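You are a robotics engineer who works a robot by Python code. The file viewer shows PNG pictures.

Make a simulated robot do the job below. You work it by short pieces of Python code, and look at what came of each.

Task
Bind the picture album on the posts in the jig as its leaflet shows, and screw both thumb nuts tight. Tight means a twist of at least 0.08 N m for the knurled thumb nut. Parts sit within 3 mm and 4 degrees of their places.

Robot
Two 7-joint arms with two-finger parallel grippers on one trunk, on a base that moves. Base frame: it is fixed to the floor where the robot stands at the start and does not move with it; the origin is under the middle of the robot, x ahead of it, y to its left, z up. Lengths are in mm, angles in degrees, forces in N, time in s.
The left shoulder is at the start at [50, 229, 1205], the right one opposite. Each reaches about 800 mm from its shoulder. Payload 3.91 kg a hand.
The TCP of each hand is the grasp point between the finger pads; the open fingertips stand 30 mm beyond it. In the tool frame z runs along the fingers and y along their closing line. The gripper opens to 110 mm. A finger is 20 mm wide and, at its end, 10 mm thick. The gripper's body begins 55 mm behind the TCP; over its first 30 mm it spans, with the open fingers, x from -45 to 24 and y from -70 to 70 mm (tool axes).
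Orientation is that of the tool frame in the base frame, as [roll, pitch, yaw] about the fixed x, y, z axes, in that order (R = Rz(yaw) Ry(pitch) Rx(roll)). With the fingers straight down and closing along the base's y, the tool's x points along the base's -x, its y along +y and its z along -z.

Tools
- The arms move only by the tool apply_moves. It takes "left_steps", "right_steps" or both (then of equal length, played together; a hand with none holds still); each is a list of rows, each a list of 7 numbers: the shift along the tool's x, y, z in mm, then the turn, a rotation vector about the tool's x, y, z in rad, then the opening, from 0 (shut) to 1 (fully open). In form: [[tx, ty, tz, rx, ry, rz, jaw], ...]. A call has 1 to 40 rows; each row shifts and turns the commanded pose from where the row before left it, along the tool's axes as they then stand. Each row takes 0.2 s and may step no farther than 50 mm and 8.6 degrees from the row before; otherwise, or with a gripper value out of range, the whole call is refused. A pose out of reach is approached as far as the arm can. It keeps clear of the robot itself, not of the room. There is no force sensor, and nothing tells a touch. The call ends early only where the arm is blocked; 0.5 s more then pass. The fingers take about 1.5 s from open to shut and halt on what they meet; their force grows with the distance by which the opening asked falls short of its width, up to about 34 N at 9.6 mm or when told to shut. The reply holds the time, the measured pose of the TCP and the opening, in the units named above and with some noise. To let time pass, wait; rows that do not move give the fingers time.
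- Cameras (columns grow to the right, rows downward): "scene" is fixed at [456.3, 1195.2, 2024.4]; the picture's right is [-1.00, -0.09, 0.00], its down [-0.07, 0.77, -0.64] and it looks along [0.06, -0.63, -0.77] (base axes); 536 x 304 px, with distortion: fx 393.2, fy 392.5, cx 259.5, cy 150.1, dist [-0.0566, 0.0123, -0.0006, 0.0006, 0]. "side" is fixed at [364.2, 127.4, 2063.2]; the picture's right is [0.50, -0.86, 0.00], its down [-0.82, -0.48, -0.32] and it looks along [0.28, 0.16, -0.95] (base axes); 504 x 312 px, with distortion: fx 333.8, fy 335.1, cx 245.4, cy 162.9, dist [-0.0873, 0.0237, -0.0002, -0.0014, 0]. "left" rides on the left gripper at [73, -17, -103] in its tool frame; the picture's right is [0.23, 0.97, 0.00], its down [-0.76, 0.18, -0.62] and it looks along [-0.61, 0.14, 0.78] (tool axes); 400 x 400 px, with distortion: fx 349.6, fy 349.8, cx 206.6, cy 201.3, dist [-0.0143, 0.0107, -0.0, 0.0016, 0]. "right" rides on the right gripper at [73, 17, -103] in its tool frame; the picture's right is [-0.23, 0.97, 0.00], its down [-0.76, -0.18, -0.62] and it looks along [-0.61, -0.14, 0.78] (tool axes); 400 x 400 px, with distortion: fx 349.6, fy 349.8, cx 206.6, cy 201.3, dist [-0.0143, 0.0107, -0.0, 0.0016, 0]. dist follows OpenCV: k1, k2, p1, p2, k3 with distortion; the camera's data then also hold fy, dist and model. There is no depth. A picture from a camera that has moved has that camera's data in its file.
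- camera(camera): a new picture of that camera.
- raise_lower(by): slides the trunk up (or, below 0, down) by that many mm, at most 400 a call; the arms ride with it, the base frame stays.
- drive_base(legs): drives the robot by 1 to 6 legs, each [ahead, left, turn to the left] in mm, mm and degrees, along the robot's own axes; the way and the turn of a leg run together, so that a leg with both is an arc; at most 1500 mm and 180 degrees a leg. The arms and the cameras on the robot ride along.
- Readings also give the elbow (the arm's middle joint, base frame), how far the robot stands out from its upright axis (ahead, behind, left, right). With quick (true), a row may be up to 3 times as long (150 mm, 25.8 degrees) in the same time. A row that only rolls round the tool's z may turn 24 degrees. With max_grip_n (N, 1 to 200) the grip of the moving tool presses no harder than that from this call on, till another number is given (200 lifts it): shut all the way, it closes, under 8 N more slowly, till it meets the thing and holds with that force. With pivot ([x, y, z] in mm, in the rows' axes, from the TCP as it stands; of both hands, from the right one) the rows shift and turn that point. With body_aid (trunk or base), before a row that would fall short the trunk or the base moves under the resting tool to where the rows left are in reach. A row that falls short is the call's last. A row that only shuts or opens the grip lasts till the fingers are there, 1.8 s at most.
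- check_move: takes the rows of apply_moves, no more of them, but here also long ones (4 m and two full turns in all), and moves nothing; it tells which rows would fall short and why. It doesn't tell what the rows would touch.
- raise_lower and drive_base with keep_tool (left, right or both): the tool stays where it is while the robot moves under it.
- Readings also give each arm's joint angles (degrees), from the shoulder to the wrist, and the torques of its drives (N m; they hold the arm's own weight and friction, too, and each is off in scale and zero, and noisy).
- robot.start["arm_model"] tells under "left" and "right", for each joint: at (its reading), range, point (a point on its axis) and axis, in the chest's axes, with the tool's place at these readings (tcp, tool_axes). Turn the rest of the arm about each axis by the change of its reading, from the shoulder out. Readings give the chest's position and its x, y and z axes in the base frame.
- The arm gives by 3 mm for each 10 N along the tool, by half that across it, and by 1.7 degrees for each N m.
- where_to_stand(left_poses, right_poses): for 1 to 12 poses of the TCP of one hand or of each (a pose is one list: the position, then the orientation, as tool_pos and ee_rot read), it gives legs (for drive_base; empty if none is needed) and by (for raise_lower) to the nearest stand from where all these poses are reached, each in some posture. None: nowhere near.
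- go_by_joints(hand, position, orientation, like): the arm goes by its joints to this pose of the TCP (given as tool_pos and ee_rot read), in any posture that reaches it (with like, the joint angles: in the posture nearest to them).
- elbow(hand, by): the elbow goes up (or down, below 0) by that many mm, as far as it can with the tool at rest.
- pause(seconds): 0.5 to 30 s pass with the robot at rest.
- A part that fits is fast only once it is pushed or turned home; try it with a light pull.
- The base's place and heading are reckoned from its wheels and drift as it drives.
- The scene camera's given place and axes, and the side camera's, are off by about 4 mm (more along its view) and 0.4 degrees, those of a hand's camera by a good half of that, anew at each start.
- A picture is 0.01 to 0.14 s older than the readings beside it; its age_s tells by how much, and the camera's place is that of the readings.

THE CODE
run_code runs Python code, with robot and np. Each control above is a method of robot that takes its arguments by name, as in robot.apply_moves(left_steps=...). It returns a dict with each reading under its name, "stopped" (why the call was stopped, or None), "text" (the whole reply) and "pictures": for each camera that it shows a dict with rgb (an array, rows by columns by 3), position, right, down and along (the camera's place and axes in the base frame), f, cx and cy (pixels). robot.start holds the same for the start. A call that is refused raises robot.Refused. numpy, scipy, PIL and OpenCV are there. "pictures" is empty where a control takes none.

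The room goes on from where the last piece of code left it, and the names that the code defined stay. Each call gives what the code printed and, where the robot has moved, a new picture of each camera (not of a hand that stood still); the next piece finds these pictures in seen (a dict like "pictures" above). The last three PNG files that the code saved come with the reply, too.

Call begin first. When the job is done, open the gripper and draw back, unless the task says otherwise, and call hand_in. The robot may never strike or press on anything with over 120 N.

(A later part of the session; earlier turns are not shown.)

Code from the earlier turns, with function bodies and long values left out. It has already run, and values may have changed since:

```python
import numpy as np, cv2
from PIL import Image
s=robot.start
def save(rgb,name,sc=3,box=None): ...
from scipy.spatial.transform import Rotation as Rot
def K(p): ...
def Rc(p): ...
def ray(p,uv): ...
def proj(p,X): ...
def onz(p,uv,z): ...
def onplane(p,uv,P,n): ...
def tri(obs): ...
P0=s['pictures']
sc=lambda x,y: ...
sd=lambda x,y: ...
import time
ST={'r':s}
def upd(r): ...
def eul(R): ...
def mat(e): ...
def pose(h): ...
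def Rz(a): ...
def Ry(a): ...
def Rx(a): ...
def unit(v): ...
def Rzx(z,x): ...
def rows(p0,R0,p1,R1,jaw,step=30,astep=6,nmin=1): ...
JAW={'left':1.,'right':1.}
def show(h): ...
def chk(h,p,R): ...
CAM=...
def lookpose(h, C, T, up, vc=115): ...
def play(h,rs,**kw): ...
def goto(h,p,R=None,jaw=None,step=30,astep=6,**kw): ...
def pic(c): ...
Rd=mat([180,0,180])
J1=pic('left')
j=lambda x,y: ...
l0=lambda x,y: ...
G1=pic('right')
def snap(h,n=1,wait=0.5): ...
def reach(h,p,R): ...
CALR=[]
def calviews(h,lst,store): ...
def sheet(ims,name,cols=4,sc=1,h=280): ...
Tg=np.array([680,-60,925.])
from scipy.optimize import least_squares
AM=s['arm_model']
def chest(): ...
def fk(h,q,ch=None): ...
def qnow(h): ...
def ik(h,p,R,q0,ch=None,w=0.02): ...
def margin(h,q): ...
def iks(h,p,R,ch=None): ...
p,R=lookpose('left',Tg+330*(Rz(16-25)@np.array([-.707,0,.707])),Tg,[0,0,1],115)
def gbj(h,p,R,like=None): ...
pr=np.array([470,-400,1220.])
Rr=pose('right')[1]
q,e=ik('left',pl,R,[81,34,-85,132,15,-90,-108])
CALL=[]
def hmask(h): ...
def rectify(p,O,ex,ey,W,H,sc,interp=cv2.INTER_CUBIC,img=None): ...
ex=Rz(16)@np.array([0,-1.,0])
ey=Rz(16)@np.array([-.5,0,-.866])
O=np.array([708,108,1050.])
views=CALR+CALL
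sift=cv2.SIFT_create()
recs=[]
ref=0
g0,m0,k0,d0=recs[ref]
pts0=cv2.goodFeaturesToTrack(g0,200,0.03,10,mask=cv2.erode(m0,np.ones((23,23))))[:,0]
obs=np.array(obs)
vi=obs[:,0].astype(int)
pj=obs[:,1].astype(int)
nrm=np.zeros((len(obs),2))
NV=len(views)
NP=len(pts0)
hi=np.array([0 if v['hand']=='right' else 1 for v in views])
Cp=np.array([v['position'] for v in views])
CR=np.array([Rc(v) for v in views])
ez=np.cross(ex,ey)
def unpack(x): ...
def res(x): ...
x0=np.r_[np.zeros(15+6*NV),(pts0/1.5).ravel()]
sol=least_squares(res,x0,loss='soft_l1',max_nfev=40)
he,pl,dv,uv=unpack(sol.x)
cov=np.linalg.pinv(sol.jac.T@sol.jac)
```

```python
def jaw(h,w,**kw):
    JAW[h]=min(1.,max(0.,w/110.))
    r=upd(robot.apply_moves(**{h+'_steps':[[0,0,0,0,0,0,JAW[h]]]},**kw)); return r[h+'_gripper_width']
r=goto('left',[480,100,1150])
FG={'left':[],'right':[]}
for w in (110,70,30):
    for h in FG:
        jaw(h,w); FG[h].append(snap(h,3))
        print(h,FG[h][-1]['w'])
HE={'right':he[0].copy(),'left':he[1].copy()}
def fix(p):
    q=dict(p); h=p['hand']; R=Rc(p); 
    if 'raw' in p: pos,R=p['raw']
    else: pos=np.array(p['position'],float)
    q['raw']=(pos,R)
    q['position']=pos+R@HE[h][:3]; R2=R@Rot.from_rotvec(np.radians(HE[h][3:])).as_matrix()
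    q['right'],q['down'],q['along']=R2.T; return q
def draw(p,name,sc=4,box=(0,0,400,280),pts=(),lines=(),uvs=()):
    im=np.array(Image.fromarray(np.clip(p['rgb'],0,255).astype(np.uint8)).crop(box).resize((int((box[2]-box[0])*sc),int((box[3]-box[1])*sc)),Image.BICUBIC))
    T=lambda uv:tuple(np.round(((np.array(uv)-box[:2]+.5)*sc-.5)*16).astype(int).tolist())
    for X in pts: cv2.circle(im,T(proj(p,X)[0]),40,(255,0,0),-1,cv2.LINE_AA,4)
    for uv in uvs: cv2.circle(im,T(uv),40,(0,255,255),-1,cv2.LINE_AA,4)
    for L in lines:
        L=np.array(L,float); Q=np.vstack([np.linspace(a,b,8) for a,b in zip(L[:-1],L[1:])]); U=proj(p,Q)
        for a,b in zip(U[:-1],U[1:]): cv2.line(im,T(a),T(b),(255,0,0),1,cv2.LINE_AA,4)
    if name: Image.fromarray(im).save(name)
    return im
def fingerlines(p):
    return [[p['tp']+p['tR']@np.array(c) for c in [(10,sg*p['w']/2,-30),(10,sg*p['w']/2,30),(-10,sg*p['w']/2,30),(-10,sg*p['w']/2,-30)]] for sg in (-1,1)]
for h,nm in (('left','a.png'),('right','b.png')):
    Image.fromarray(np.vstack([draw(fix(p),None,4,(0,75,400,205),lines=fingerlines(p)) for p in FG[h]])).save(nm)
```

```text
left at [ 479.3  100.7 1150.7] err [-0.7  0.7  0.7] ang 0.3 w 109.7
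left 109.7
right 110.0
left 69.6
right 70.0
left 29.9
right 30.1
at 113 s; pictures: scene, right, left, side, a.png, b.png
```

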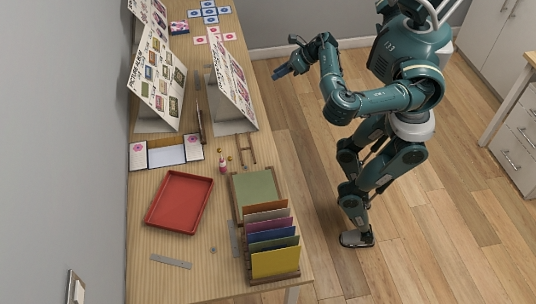

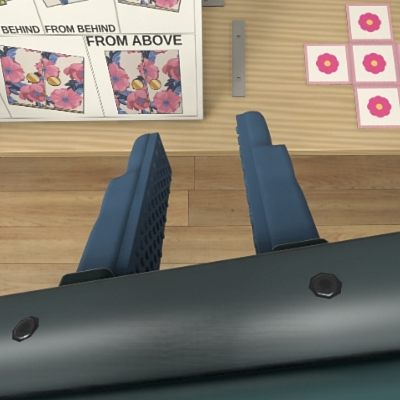

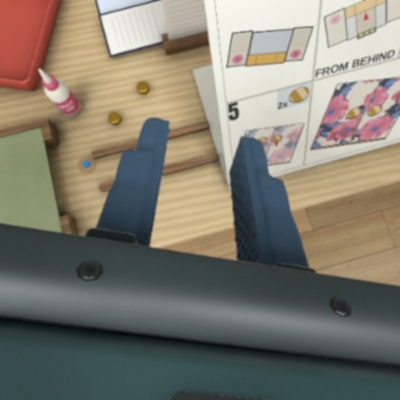

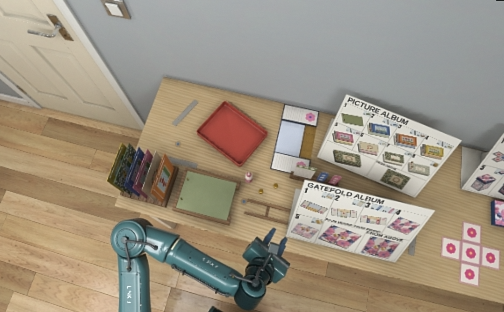

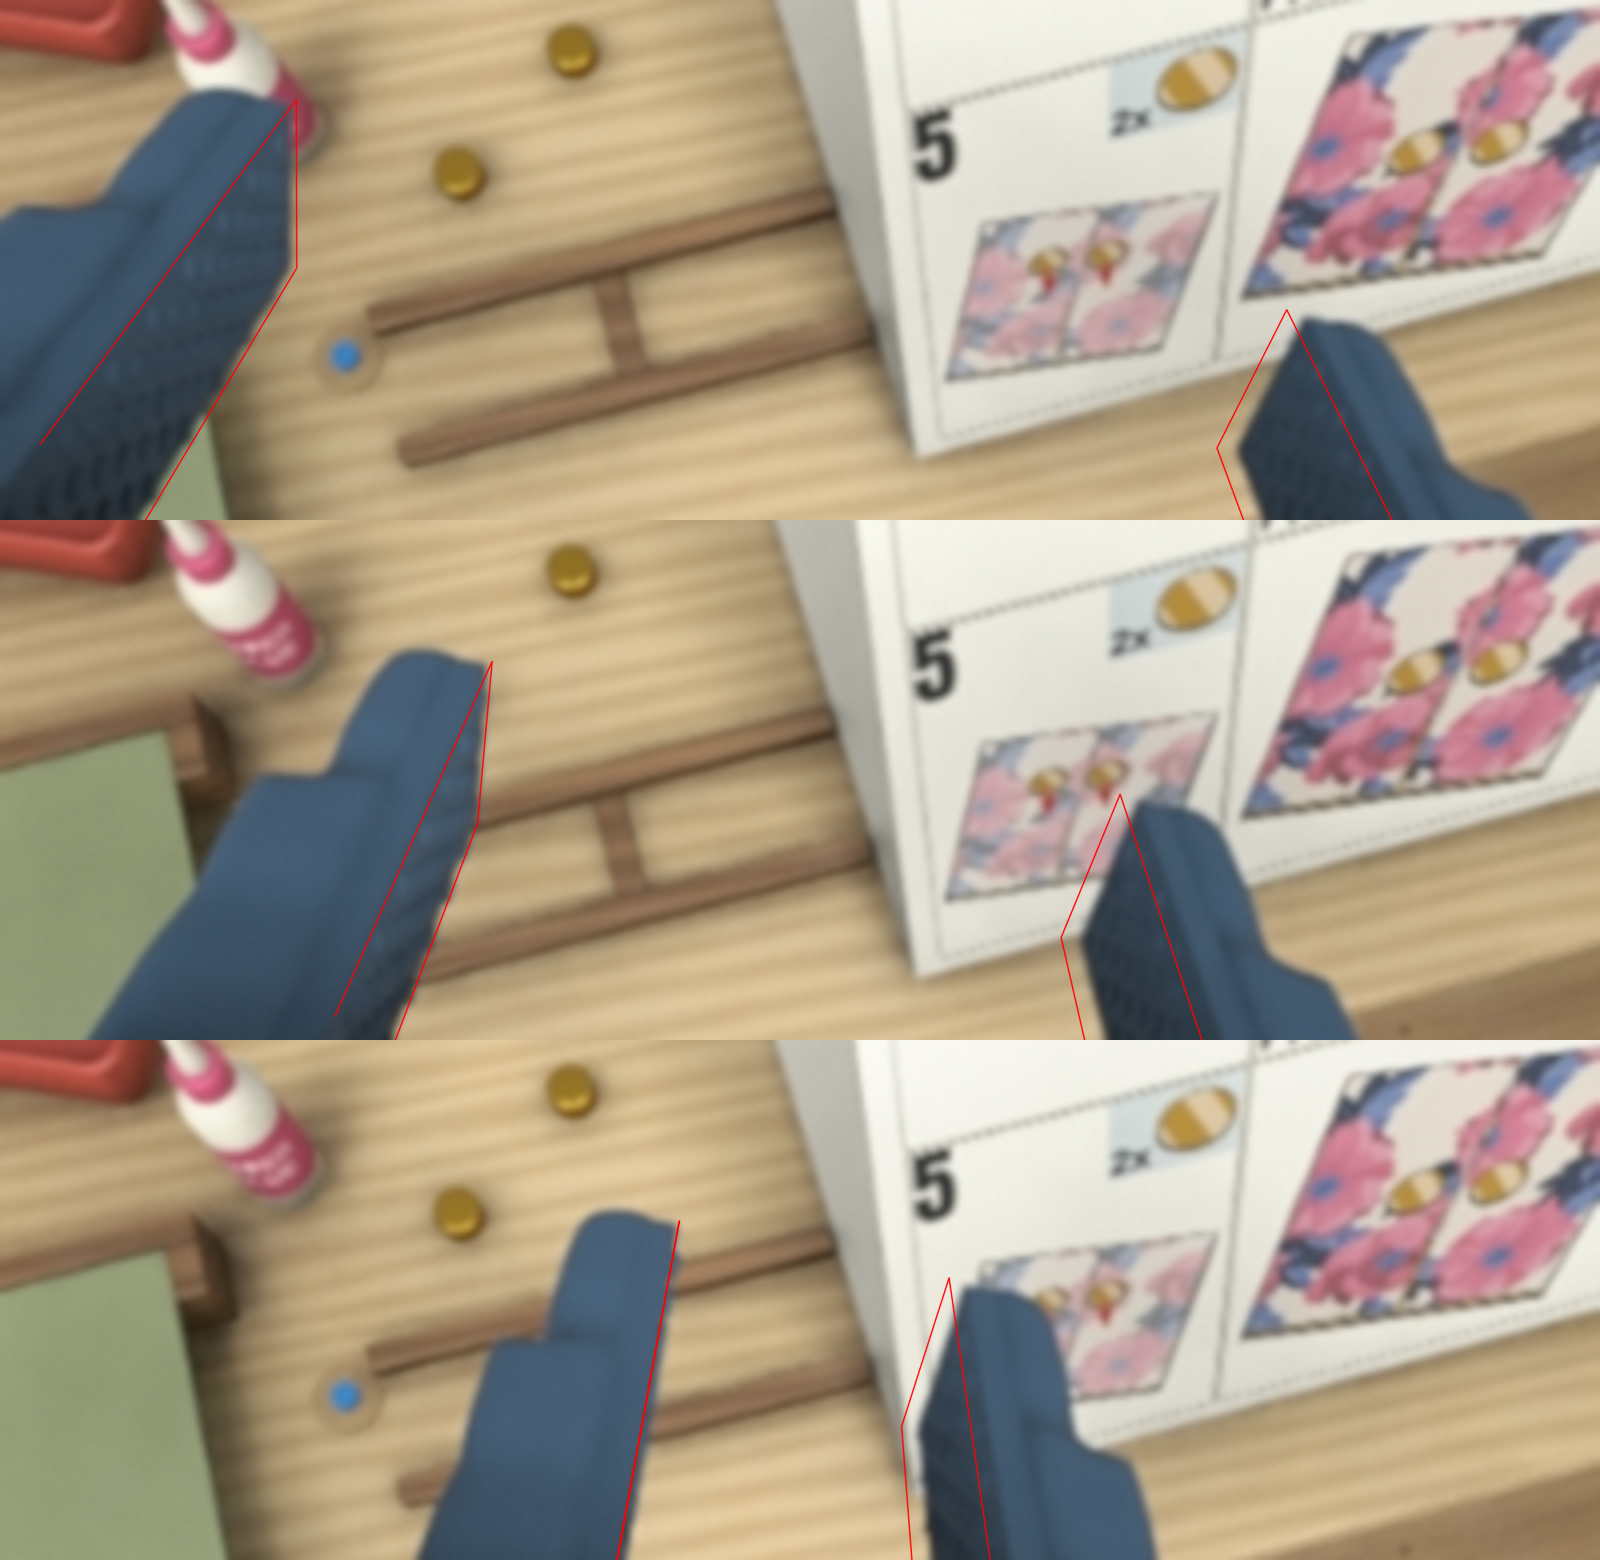

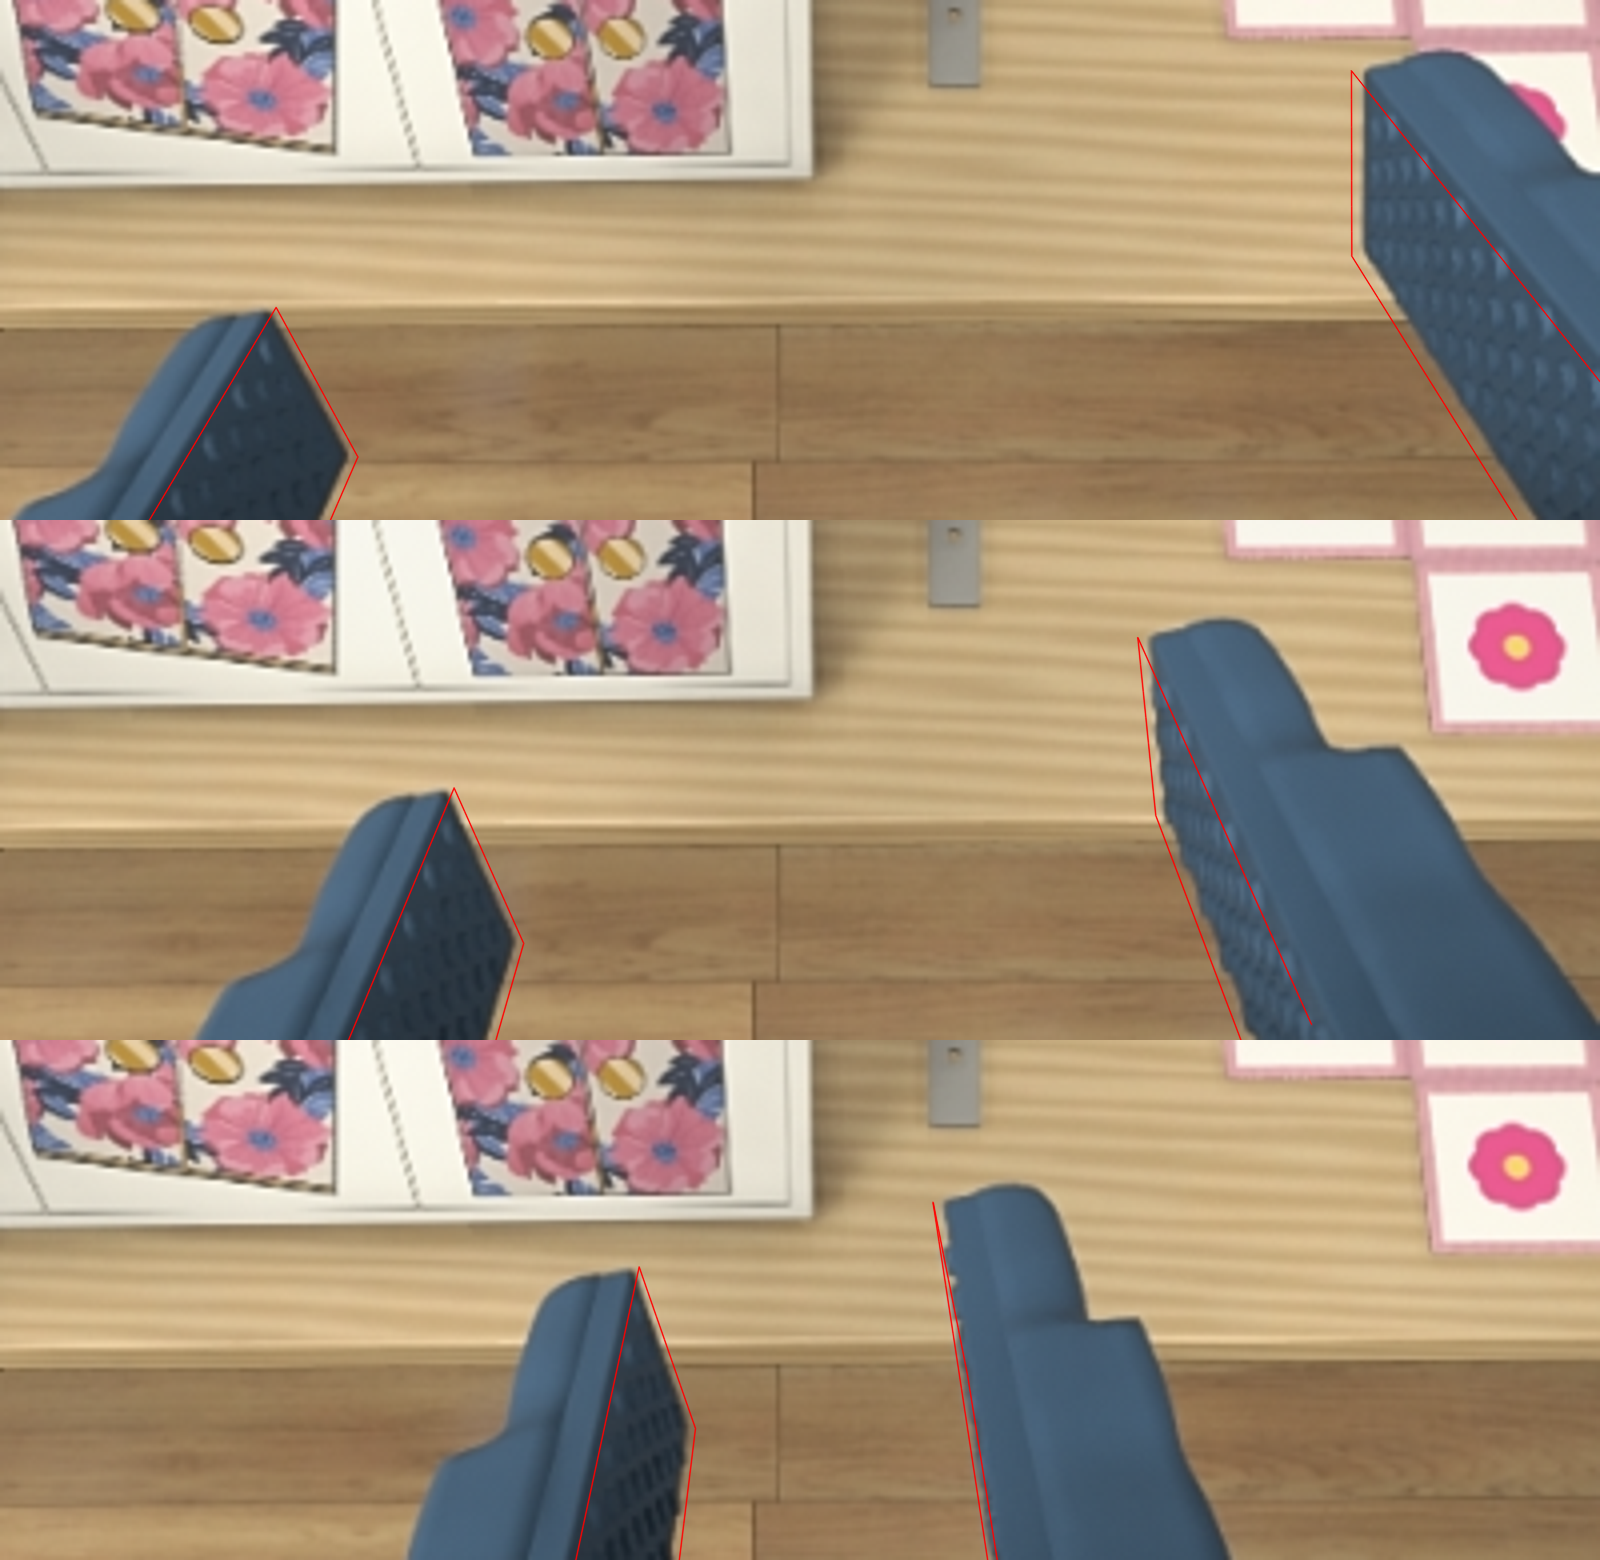

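```python
FO=[('right',0,[(10,-1,269,312),(-10,-1,349,457),(10,1,1365,72),(-10,1,1365,251)]),
('right',1,[(10,-1,447,272),(-10,-1,515,423),(10,1,1150,118)]),('right',2,[(10,-1,633,230),(-10,-1,688,388),(10,1,944,162)]),
('left',0,[(10,-1,288,102),(-10,-1,290,265),(10,1,1304,318),(-10,1,1239,451)]),
('left',1,[(10,-1,484,143),(10,1,1137,282),(-10,1,1083,419)]),('left',2,[(10,-1,672,182),(10,1,964,247),(-10,1,920,392)])]
def res2(x):
    he=x[:12].reshape(2,6); HE['right']=he[0]; HE['left']=he[1]; out=[]
    for h,i,L in FO:
        p=fix(FG[h][i])
        for xx,sg,a,b in L:
            X=p['tp']+p['tR']@np.array([xx*(1+x[-3]/10),sg*(p['w']/2+x[-2]),30+x[-1]])
            out+=list((proj(p,X)[0]-[a/4-.375,75+b/4-.375])/0.5)
    return np.r_[res(x[:-3]),out,x[-1]/0.3]
sol2=least_squares(res2,np.r_[sol.x,0,1,0],loss='soft_l1',max_nfev=20); res2(sol2.x)
HE={k:v.copy() for k,v in HE.items()}
print(HE,sol2.x[-3:],sol2.x[12:15]); print(sol2.fun[-41:]*.5); print(unpack(sol2.x[:-3])[2].std(0))
P0['left']['hand']='left'; J1['hand']='left'; seen['right']['hand']='right'
l0=lambda x,y:(fix(P0['left']),(40+x/5-.4,130+y/5-.4)); j=lambda x,y:(fix(J1),(x/4-.375,y/4-.375))
f0=lambda x,y:(fix(FG['left'][2]),(x/4-.375,75+y/4-.375))
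for n,a,b in [('near post base',(856,322),(1410,12)),('near post tip',(857,372),(1450,28)),('far post base',(867,532),(1241,405)),('far post tip',(870,582),(1267,450)),('cover far left',(917,609),(1240,553)),('blue',(130,450),(210,18)),('rack far right top',(1050,613),(1393,615))]:
    print(n,*tri([l0(*a),j(*b)]))
print('blue',tri([l0(130,450),j(210,18),f0(344,356)]))
print('cover far right',tri([j(388,382),f0(165,212)]))
for h,L in (('left',(G1,)),): pass
import pickle; pickle.dump(HE,open('HE.pkl','wb'))
```

```text
{'right': array([0.61, 0.13, 6.11, 0.21, 0.34, 0.16]), 'left': array([ 1.33, -0.83, -5.75, -0.14,  0.08,  0.11])} [-0.33  1.09 -0.03] [-10.8    0.63   0.  ]
[-0.09  0.01 -0.17 -0.09  0.31 -0.29  0.09 -0.03 -0.17  0.18 -0.18 -0.02  0.48 -0.11 -0.49  0.46 -0.43  0.    0.63  0.12  0.13  0.05 -0.11  0.22
 -0.34 -0.32 -1.32 -0.07  0.35  0.23 -0.33 -0.18 -1.42  0.27  0.43  0.39  0.08 -0.52 -0.71 -0.82 -0.06]
[0.43 0.68 0.62 0.06 0.06 0.05]
near post base [477.54 471.77 825.75] [0.25 0.25]
near post tip [476.99 471.25 848.1 ] [0.22 0.22]
far post base [553.58 493.14 827.4 ] [0.32 0.32]
far post tip [554.11 494.13 848.05] [0.06 0.06]
cover far left [582.69 516.52 827.53] [0.47 0.47]
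blue [594.03 267.22 803.43] [0.29 0.29]
rack far right top [578.13 560.32 825.47] [0.83 0.83]
blue (array([593.32, 267.99, 805.22]), array([0.97, 0.12, 0.88]))
cover far right (array([637.25, 325.46, 830.  ]), array([0.1, 0.1]))
at 113 s; pictures: none, as the robot has not moved
```

```python
np.set_printoptions(precision=1)
JO=np.array([515.5,482.7,0.]); JR=Rz(16.0)
def W(x,y,z): return JO+JR@np.array([x,y,z],float)
def Jc(X): return (np.array(X,float)-JO)@JR
# fast fk / ik
def rod(a,t):
    Kx=np.array([[0,-a[2],a[1]],[a[2],0,-a[0]],[-a[1],a[0],0]]); return np.eye(3)+np.sin(t)*Kx+(1-np.cos(t))*Kx@Kx
MD={h:(np.array(AM[h]['point']),np.array([unit(a) for a in AM[h]['axis']]),np.array(AM[h]['at']),np.array(AM[h]['tcp']),(lambda u:u[0]@u[2])(np.linalg.svd(np.array(AM[h]['tool_axes']).T)),np.array(AM[h]['range'])) for h in AM}
def fkc(h,q):
    P,A,at,tcp,TR,_=MD[h]; R=np.eye(3); t=np.zeros(3); ps=np.zeros((7,3)); ax=np.zeros((7,3))
    for i in range(7):
        ps[i]=R@P[i]+t; ax[i]=R@A[i]; Ri=rod(A[i],np.radians(q[i]-at[i])); t=t+R@(P[i]-Ri@P[i]); R=R@Ri
    return R@tcp+t,R@TR,ps,ax
def ikf(h,p,R,q0,ch=None,it=40,cen=0.15):
    c,Rch=ch if ch is not None else chest(); p=Rch.T@(np.array(p,float)-c); R=Rch.T@R
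    lo,hi=MD[h][5].T; q=np.array(q0,float); mid=(lo+hi)/2; hw=(hi-lo)/2
    for k in range(it):
        pp,RR,ps,ax=fkc(h,q); e=np.r_[p-pp,200*cv2.Rodrigues(R@RR.T)[0].ravel()]
        Jm=np.vstack([np.cross(ax,pp-ps).T,200*ax.T])*np.pi/180
        Ji=Jm.T@np.linalg.inv(Jm@Jm.T+0.05*np.eye(6)); g=-((q-mid)/hw)**5*40*cen*(k<it-6)
        dq=Ji@e+(np.eye(7)-Ji@Jm)@g; m=np.abs(dq).max()
        q=np.clip(q+dq*min(1,20/max(m,1e-9)),lo,hi)
    return q,np.linalg.norm(e)
def basech(xb,yb,hd,z=1204): return W(xb,yb,z),JR@Rz(hd)
def page_tool(Rp,Op,phi,sg,gu=-50,gs=-172):
    z=np.array([np.sin(np.radians(phi)),np.cos(np.radians(phi)),0]); y=np.array([0,0,sg*1.]); x=np.cross(y,z)
    return Op+Rp@np.array([gu,gs,0]),Rp@np.array([x,y,z]).T
RpRack=JR@np.array([[-1,0,0],[0,0,-1],[0,-1,0.]]).T
def slerp(p0,R0,p1,R1,n):
    rv=Rot.from_matrix(R0.T@R1).as_rotvec()
    return [(p0+(p1-p0)*t,R0@Rot.from_rotvec(rv*t).as_matrix()) for t in np.linspace(0,1,n+1)[1:]]
t0=time.time()
for phi in (0,25):
  for sg in (1,-1):
    for xb,yb,hd in [(-400,100,0),(-400,200,0),(-400,200,-20),(-400,0,20),(-460,200,-10)]:
        ch=basech(xb,yb,hd)
        A=page_tool(RpRack,W(0,190,815),phi,sg); B=page_tool(JR@Rx(-8),W(0,0,850),phi,sg)
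        best=None
        for q5,q6 in [(-90,80),(90,-80)]:
          for q7 in (-90,90):
            qa,ea=ikf('right',*A,[70,30,-60,80,q5,q6,q7],ch)
            if ea>2: continue
            q=qa; m=margin('right',q); em=0
            for p,R in slerp(A[0]+[0,0,60],A[1],B[0]+[0,0,100],B[1],8)+[B]:
                q,e=ikf('right',p,R,q,ch,15); m=min(m,margin('right',q)); em=max(em,e)
            if em<2 and (best is None or m>best[0]): best=(round(m),qa.round(),q.round())
        print(phi,sg,xb,yb,hd,best)
print(time.time()-t0)
```

```text
0 1 -400 100 0 None
0 1 -400 200 0 None
0 1 -400 200 -20 (0, array([ 86., -12., -90.,  67., -94.,  89.,  59.]), array([  72.,   32., -137.,   40., -162.,  -99.,  -49.]))
0 1 -400 0 20 None
0 1 -460 200 -10 (0, array([ 85.,  -5., -88.,  60., -95.,  90.,  54.]), array([  68.,   36., -134.,   31., -158., -103.,  -47.]))
0 -1 -400 100 0 (4, array([ 82.,  -3., -84.,  74.,  80., -94.,  76.]), array([ 30.,  68., -70.,  83., -14.,  72., -38.]))
0 -1 -400 200 0 (4, array([ 87.,  16., -91.,  91.,  87., -88.,  75.]), array([ 32.,  68., -70.,  64., -13.,  90., -41.]))
0 -1 -400 200 -20 (11, array([ 87., -12., -91.,  67.,  87., -89.,  59.]), array([  62.,   37., -105.,   40.,   -7.,   98.,  -39.]))
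0 -1 -400 0 20 None
0 -1 -460 200 -10 (7, array([ 86.,  -5., -88.,  60.,  85., -89.,  54.]), array([  60.,   40., -103.,   31.,   -2.,  102.,  -40.]))
25 1 -400 100 0 (12, array([ 86., -11., -94.,  45., -69.,  99.,  58.]), array([ 38.,  77., -93.,  98.,  21.,  50., 113.]))
25 1 -400 200 0 (13, array([ 88.,   8., -96.,  67., -68.,  97.,  59.]), array([ 42.,  79., -98.,  81.,  19.,  68., 119.]))
25 1 -400 200 -20 None
25 1 -400 0 20 (13, array([ 83.,   2., -85.,  53., -75.,  97.,  72.]), array([ 15.,  85., -89., 114.,  54.,  53.,  75.]))
25 1 -460 200 -10 None
25 -1 -400 100 0 (12, array([  86.,  -11.,  -93.,   45.,  -70.,   99., -122.]), array([ 32.,  77., -86.,  98.,  19.,  50., -66.]))
25 -1 -400 200 0 (12, array([  88.,    9.,  -95.,   67.,  -69.,   97., -121.]), array([ 39.,  79., -94.,  81.,  18.,  68., -60.]))
25 -1 -400 200 -20 None
25 -1 -400 0 20 (13, array([  85.,    3.,  -89.,   54.,  -71.,   95., -108.]), array([  14.,   86.,  -88.,  114.,   54.,   53., -105.]))
25 -1 -460 200 -10 None
4.052281618118286
at 113 s; pictures: none, as the robot has not moved
```

```python
pl=np.array([380,300,1190.]); Rl=Rz(-40)@Rd
q,e=ikf('left',pl,Rl,[75,60,-60,110,90,-100,0]); print(q,e)
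gbj('left',pl,Rl,q)
pr=np.array([380,-250,1190.]); Rr=Rz(0)@Rd
for q0 in ([75,60,-60,110,-90,100,0],[75,60,-60,110,90,-100,0]):
    q,e=ikf('right',pr,Rr,q0); print(q,e)
```

```text
[ 116.4   64.7  -88.2  110.5  110.4 -109.7    9.6] 8.526512829121202e-14
left pos [379.5, 299.7, 1190.8] rot [-180.0, 0.0, 140.0] w 29.9 q [117.3, 65.0, -89.6, 110.9, 110.6, -109.0, 9.4] elb [181.7, 500.5, 1274.8] t 116.1
[ 115.3   58.   -87.   112.   -67.7  107.1 -122.2] 3.552713678800501e-14
[ 116.3   58.   -88.2  112.1  112.6 -106.6   57.6] 2.4127085177880256e-13
at 116 s; pictures: scene, left, side
```

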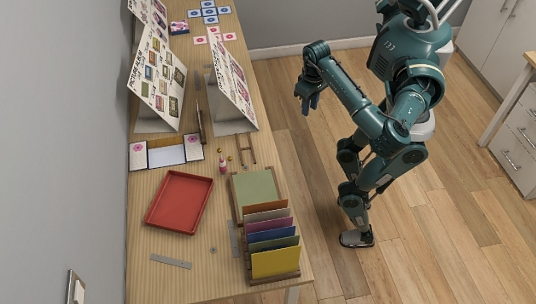

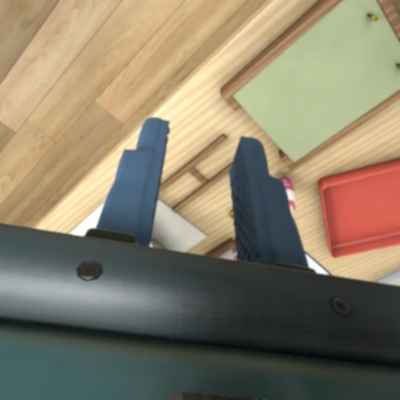

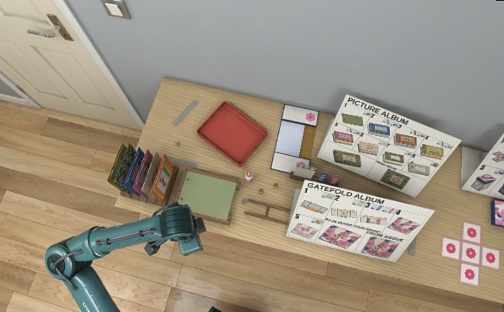

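```python
r=goto('right',[450,-250,1220])
r=upd(robot.drive_base(legs=[[0,0,16],[215,472,0]])); print(r['text'])
```

```text
right at [ 448.3 -248.5 1219.9] err [-1.7  1.5 -0.1] ang 0.1 w 30.1
time: 123.5
left_tool_pos: [344.2, 912.2, 1189.3]
left_ee_rot: [180.0, 0.0, 156.7]
left_gripper_width: 29.9
left_joint angles: [117.3, 65.0, -89.6, 110.9, 110.6, -109.0, 9.3]
left_joint torques: [13.23, -2.5, 7.13, -1.3, 0.0, -0.02, -0.02]
left_elbow: [98.2, 1049.3, 1274.1]
right_tool_pos: [569.4, 406.0, 1220.3]
right_ee_rot: [165.1, -48.2, 52.4]
right_gripper_width: 30.1
right_joint angles: [80.9, 69.8, -48.9, 129.0, -104.9, 79.7, 28.2]
right_joint torques: [8.51, 1.28, 5.8, -1.46, -0.57, -0.59, 0.0]
right_elbow: [378.9, 71.8, 1202.7]
trunk travel left (down, up): [-427.0, 76.0]
robot x, y, heading: [66.2, 517.6, 16.7]
stands out: [487.0, 295.0, 564.0, 584.0]
chest position: [67.5, 514.1, 1208.3]
chest axes: [[0.9572, 0.2895, 0.0], [-0.2895, 0.9572, 0.0003], [0.0001, -0.0003, 1.0]]
at 123 s; pictures: scene, right, left, side
```

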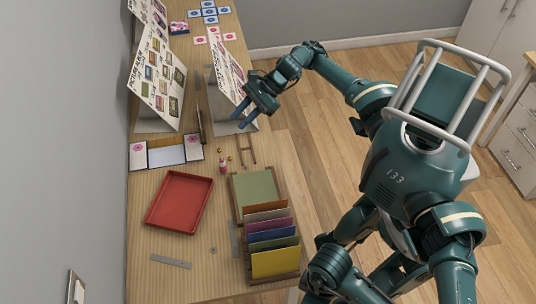

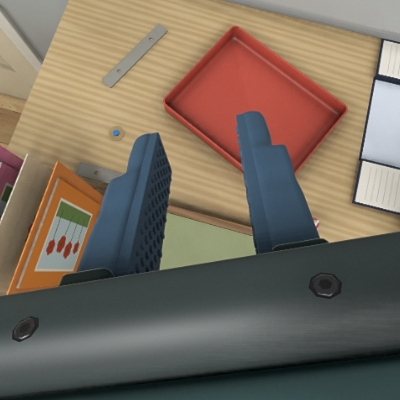

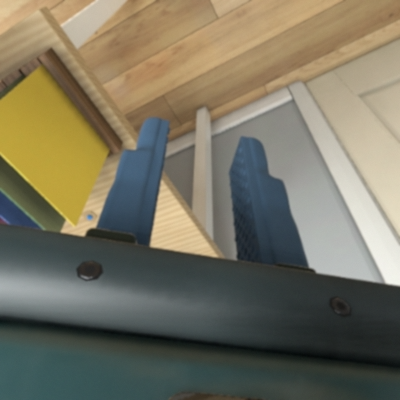

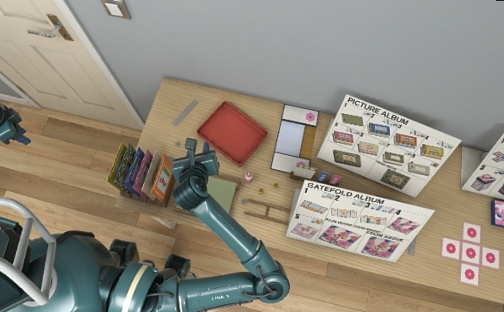

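```python
def view(h,C,T,up,vc=115,n=2,go=True,jw=None):
    p,R=lookpose(h,np.array(C,float),T,up,vc)
    ok,t=reach(h,p,R)
    if not ok: print('NO',Jc(p),t[:260]); return None
    if not go: print('ok',Jc(p)); return
    r=goto(h,p,R,jaw=jw); return fix(snap(h,n))
Xj,Yj,Zj=JR.T
jaw('right',110)
V1=view('right',W(-60,140,1290),W(0,140,990),Xj)
V2=view('right',W(60,60,1270),W(0,140,990),Xj)
V3=view('right',W(-120,-60,1220),W(0,90,930),Xj+Yj)
show('right')
for v,n in zip((V1,V2,V3),'abc'):
    if v: draw(v,n+'.png')
```

```text
right at [ 419.9  602.3 1162.4] err [ 0.3  1.3 -0.2] ang 0.25 w 109.4
right at [ 498.8  574.2 1158.2] err [-1.6 -0.3  1.1] ang 0.47 w 109.4
NO [ -92.2  -19.8 1102.4] right hand would fall short: row 6, 7, 8 (row 6: joint 4 at its end (1 is at the shoulder); short by 20.0 mm and 7.0 degrees; the last pose is in reach with the trunk moved by -150.0 mm; with body_aid the robot looks for a place from which the rows are in reac
right pos [498.6, 574.6, 1158.1] rot [-166.7, -16.0, 25.0] w 109.4 q [98.8, 36.3, -75.8, 111.7, -85.8, 87.0, 67.1] elb [479.1, 219.8, 1252.4] t 129.5
at 129 s; pictures: scene, right, side, a.png, b.png
```

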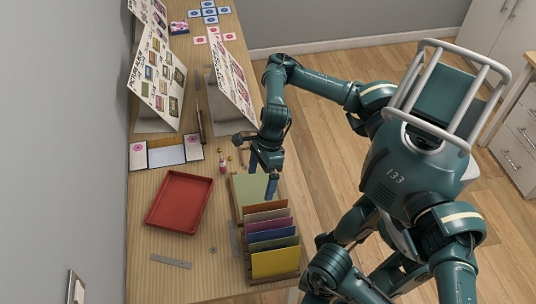

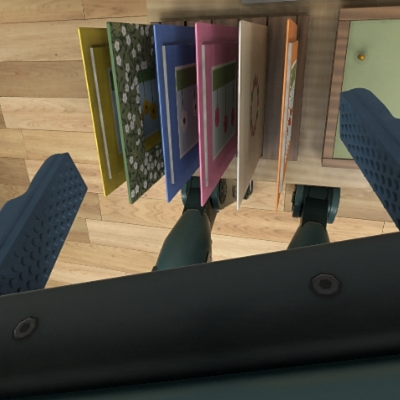

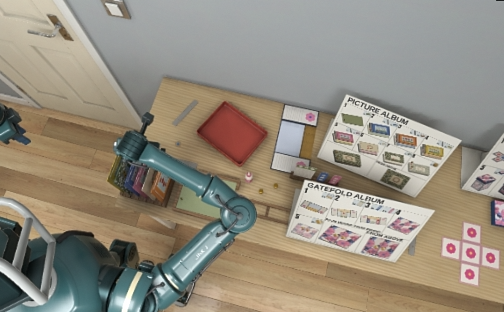

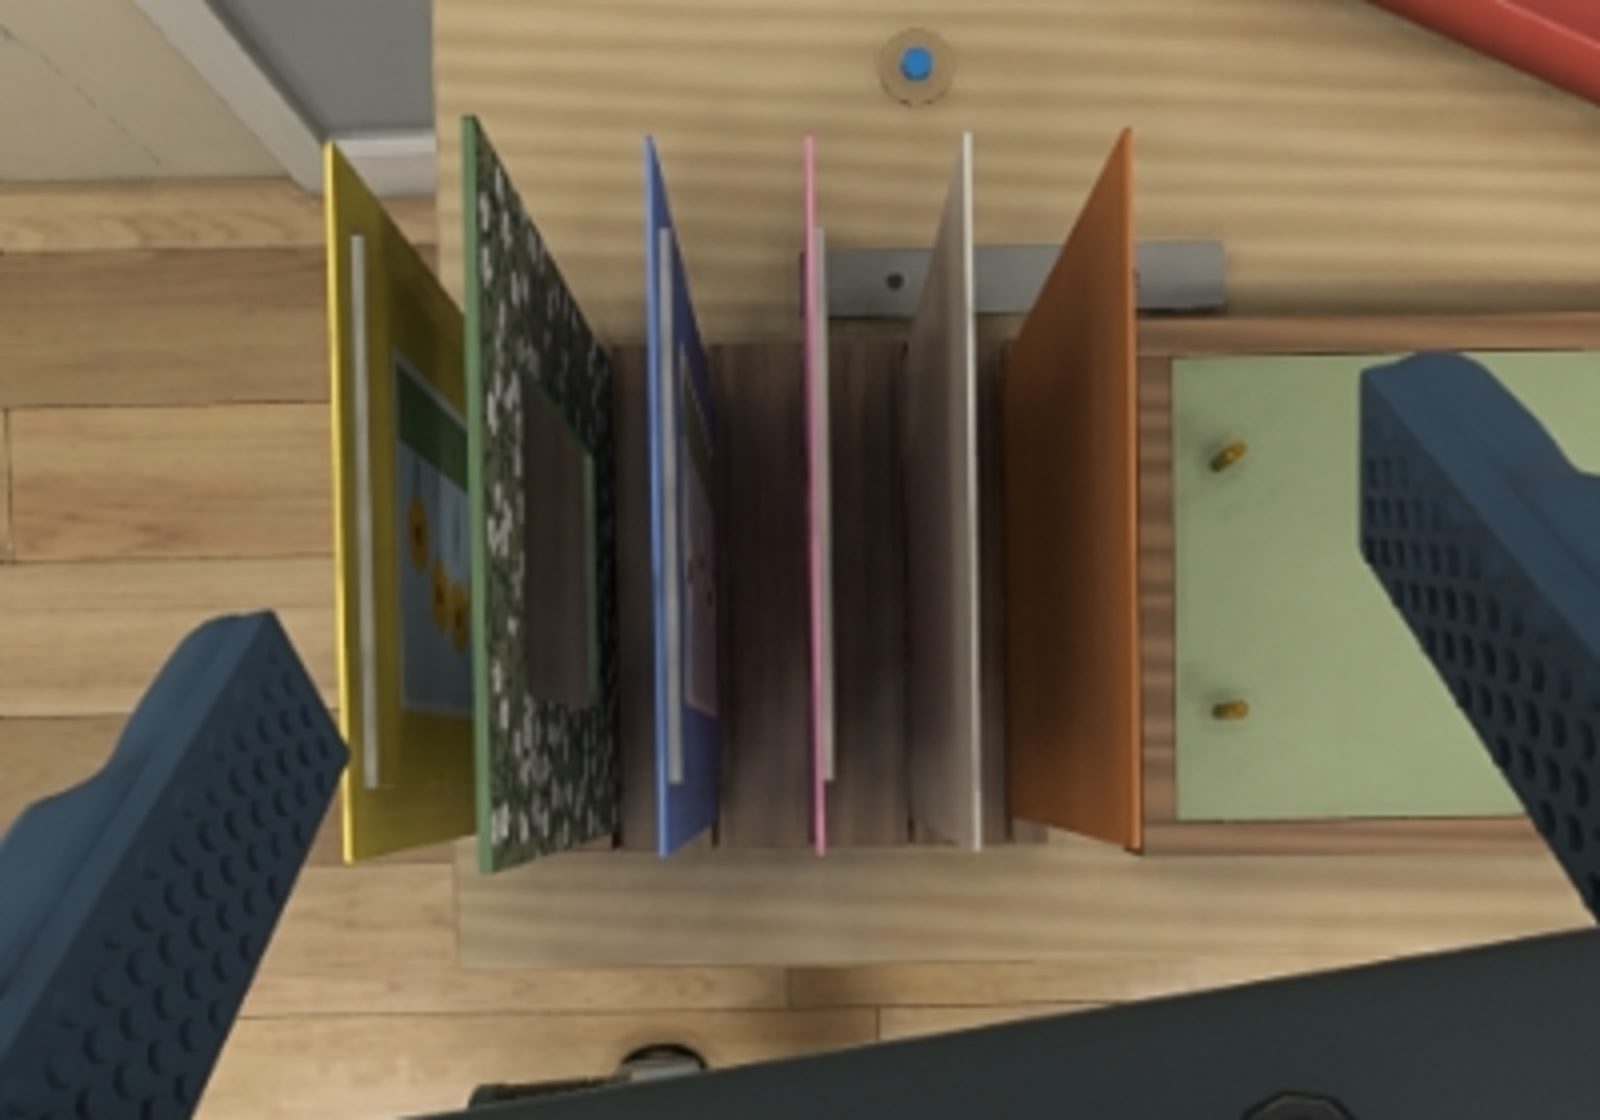

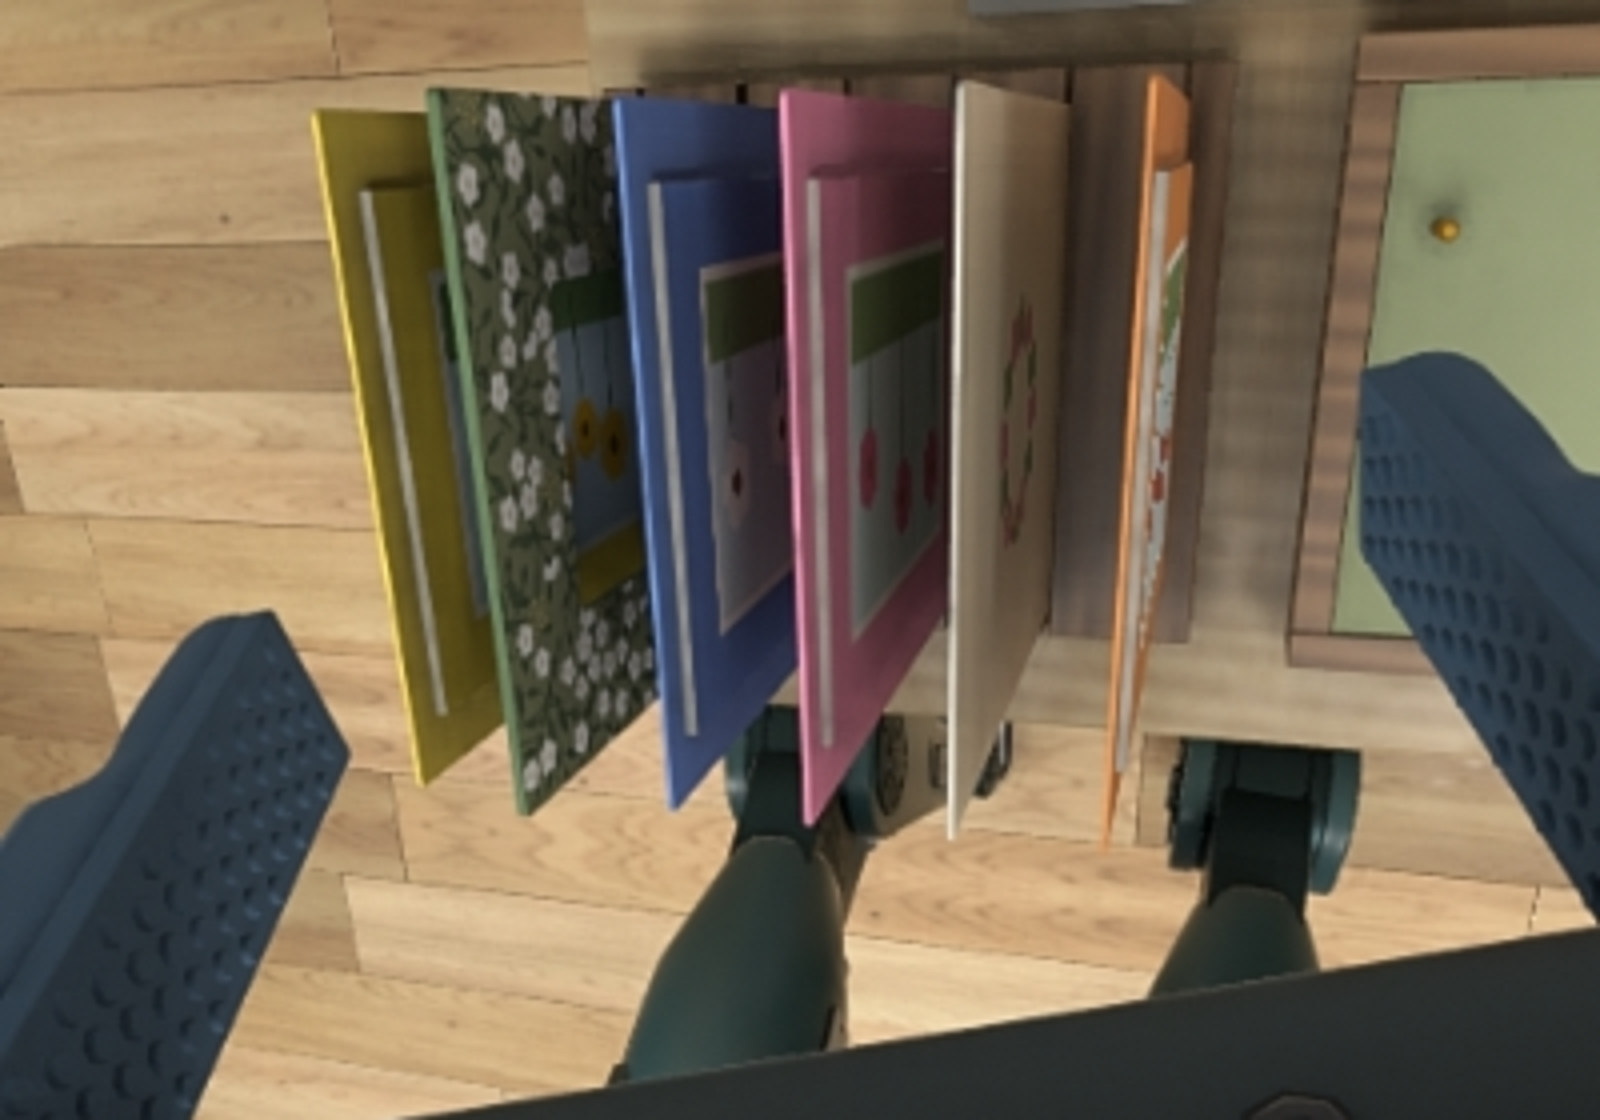

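```python
px=lambda v,x,y,sc=4,x0=0,y0=0:(v,(x0+(x+.5)/sc-.5,y0+(y+.5)/sc-.5))
PT={}
for n,a,b,c,d in [('yellow',(328,144),(315,112),(347,862),(421,786)),('green',(467,117),(434,90),(486,872),(523,815)),('blue',(649,137),(616,99),(662,855),(673,809)),
  ('pink',(809,136),(783,91),(821,854),(808,827)),('cream',(967,132),(961,82),(978,850),(952,840)),('orange',(1128,128),(1154,74),(1138,848),(1106,852))]:
    f,e1=tri([px(V1,*a),px(V2,*b)]); nn,e2=tri([px(V1,*c),px(V2,*d)]); PT[n]=(f,nn)
    print(n,Jc(f),Jc(nn),e1,e2,np.linalg.norm(f-nn))
print('mat blue',Jc(tri([px(V1,664,229),px(V2,655,183)])[0]),Jc(tri([px(V1,677,782),px(V2,692,736)])[0]))
print('cover far left',Jc(tri([px(V1,1172,358),px(V2,1402,84)])[0]),'near left',Jc(tri([px(V1,1178,820),px(V2,1332,632)])[0]))
print('far post',Jc(tri([px(V1,1237,450),px(V2,1448,230)])[0]))
print('jig near left',Jc(tri([px(V1,1143,853),px(V2,1287,665)])[0]))
print('rack near right',Jc(tri([px(V1,1048,842),px(V2,1188,641)])[0]))
for n,uv in [('stripA',(1224,241)),('stripA',(1226,308)),('stripA',(802,252)),('stripA',(802,318)),('hole',(895,281)),('table corner',(457,964)),('edge',(1200,962)),('blue',(917,64))]: print(n,Jc(onz(*px(V1,*uv),800)))
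print('base',Jc(chest()[0]))
```

```text
yellow [ 63.  241.  998.2] [-82.5 239.1 996.7] [0.1 0.1] [0.3 0.3] 145.53276071108627
green [  66.2  211.6 1003. ] [ -84.   209.1 1002.5] [0.1 0.1] [0.5 0.5] 150.20934765541045
blue [ 64.1 176.2 999.5] [-80.9 174.1 996.3] [0.5 0.5] [0.5 0.5] 145.02781538759066
pink [ 64.8 144.1 998.8] [-80.5 141.4 998.1] [0.7 0.7] [0.5 0.5] 145.29870602535254
cream [ 65.7 112.2 998.5] [-79.7 109.1 997.7] [0.7 0.7] [0.5 0.5] 145.4391667172174
orange [ 66.4  79.8 998.8] [-79.2  76.2 996.3] [0.7 0.7] [0.9 0.9] 145.63894711359865
mat blue [ 49.9 174.2 988. ] [-66.  171.9 988.1]
cover far left [ 70.2  27.4 824.1] near left [-80.9  23.7 823.3]
far post [ 35.6  12.4 846.1]
jig near left [-91.7  35.8 826.4]
rack near right [-88.3  66.5 821.4]
stripA [116.5   3.3 800. ]
stripA [ 93.7   2.4 800. ]
stripA [112.5 148.  800. ]
stripA [ 90.1 147.9 800. ]
hole [102.7 116.1 800. ]
table corner [-132.6  268.   800. ]
edge [-131.7    9.2  800. ]
blue [176.2 108.8 800. ]
base [-422.3  154.6 1207.9]
at 129 s; pictures: none, as the robot has not moved
```

```python
def redef(near,far):
    global JO,JR,Xj,Yj,Zj
    JO=(near+far)/2; JO[2]=0; JR=Rz(np.degrees(np.arctan2(*(far-near)[1::-1]))); Xj,Yj,Zj=JR.T
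JO=W(-5,11,0); JR=Rz(17.2); Xj,Yj,Zj=JR.T
r=goto('right',W(0,-60,1130))
V4=view('right',W(0,-50,1080),W(0,0,845),Yj,vc=100,n=3)
V5=view('right',W(0,-150,1000),W(0,0,845),Zj,vc=100,n=3)
show('right')
for v,n in zip((V4,V5),'abc'):
    if v: draw(v,n+'.png',7,(90,40,320,160))
```

```text
right at [ 526.1  432.8 1129.5] err [ 0.7 -1.8 -0.5] ang 0.16 w 109.4
right at [525.1 440.3 951.6] err [ 1.9 -0.8 -1.1] ang 0.3 w 109.4
right at [531.1 412.2 892.9] err [-1.6  1.6  2.5] ang 0.43 w 109.4
right pos [531.2, 412.2, 892.5] rot [152.4, -63.2, 137.4] w 109.4 q [41.8, 63.5, -69.2, 86.8, -34.3, 60.4, -118.4] elb [358.8, 82.1, 1097.7] t 137.3
at 137 s; pictures: scene, right, side, a.png, b.png
```

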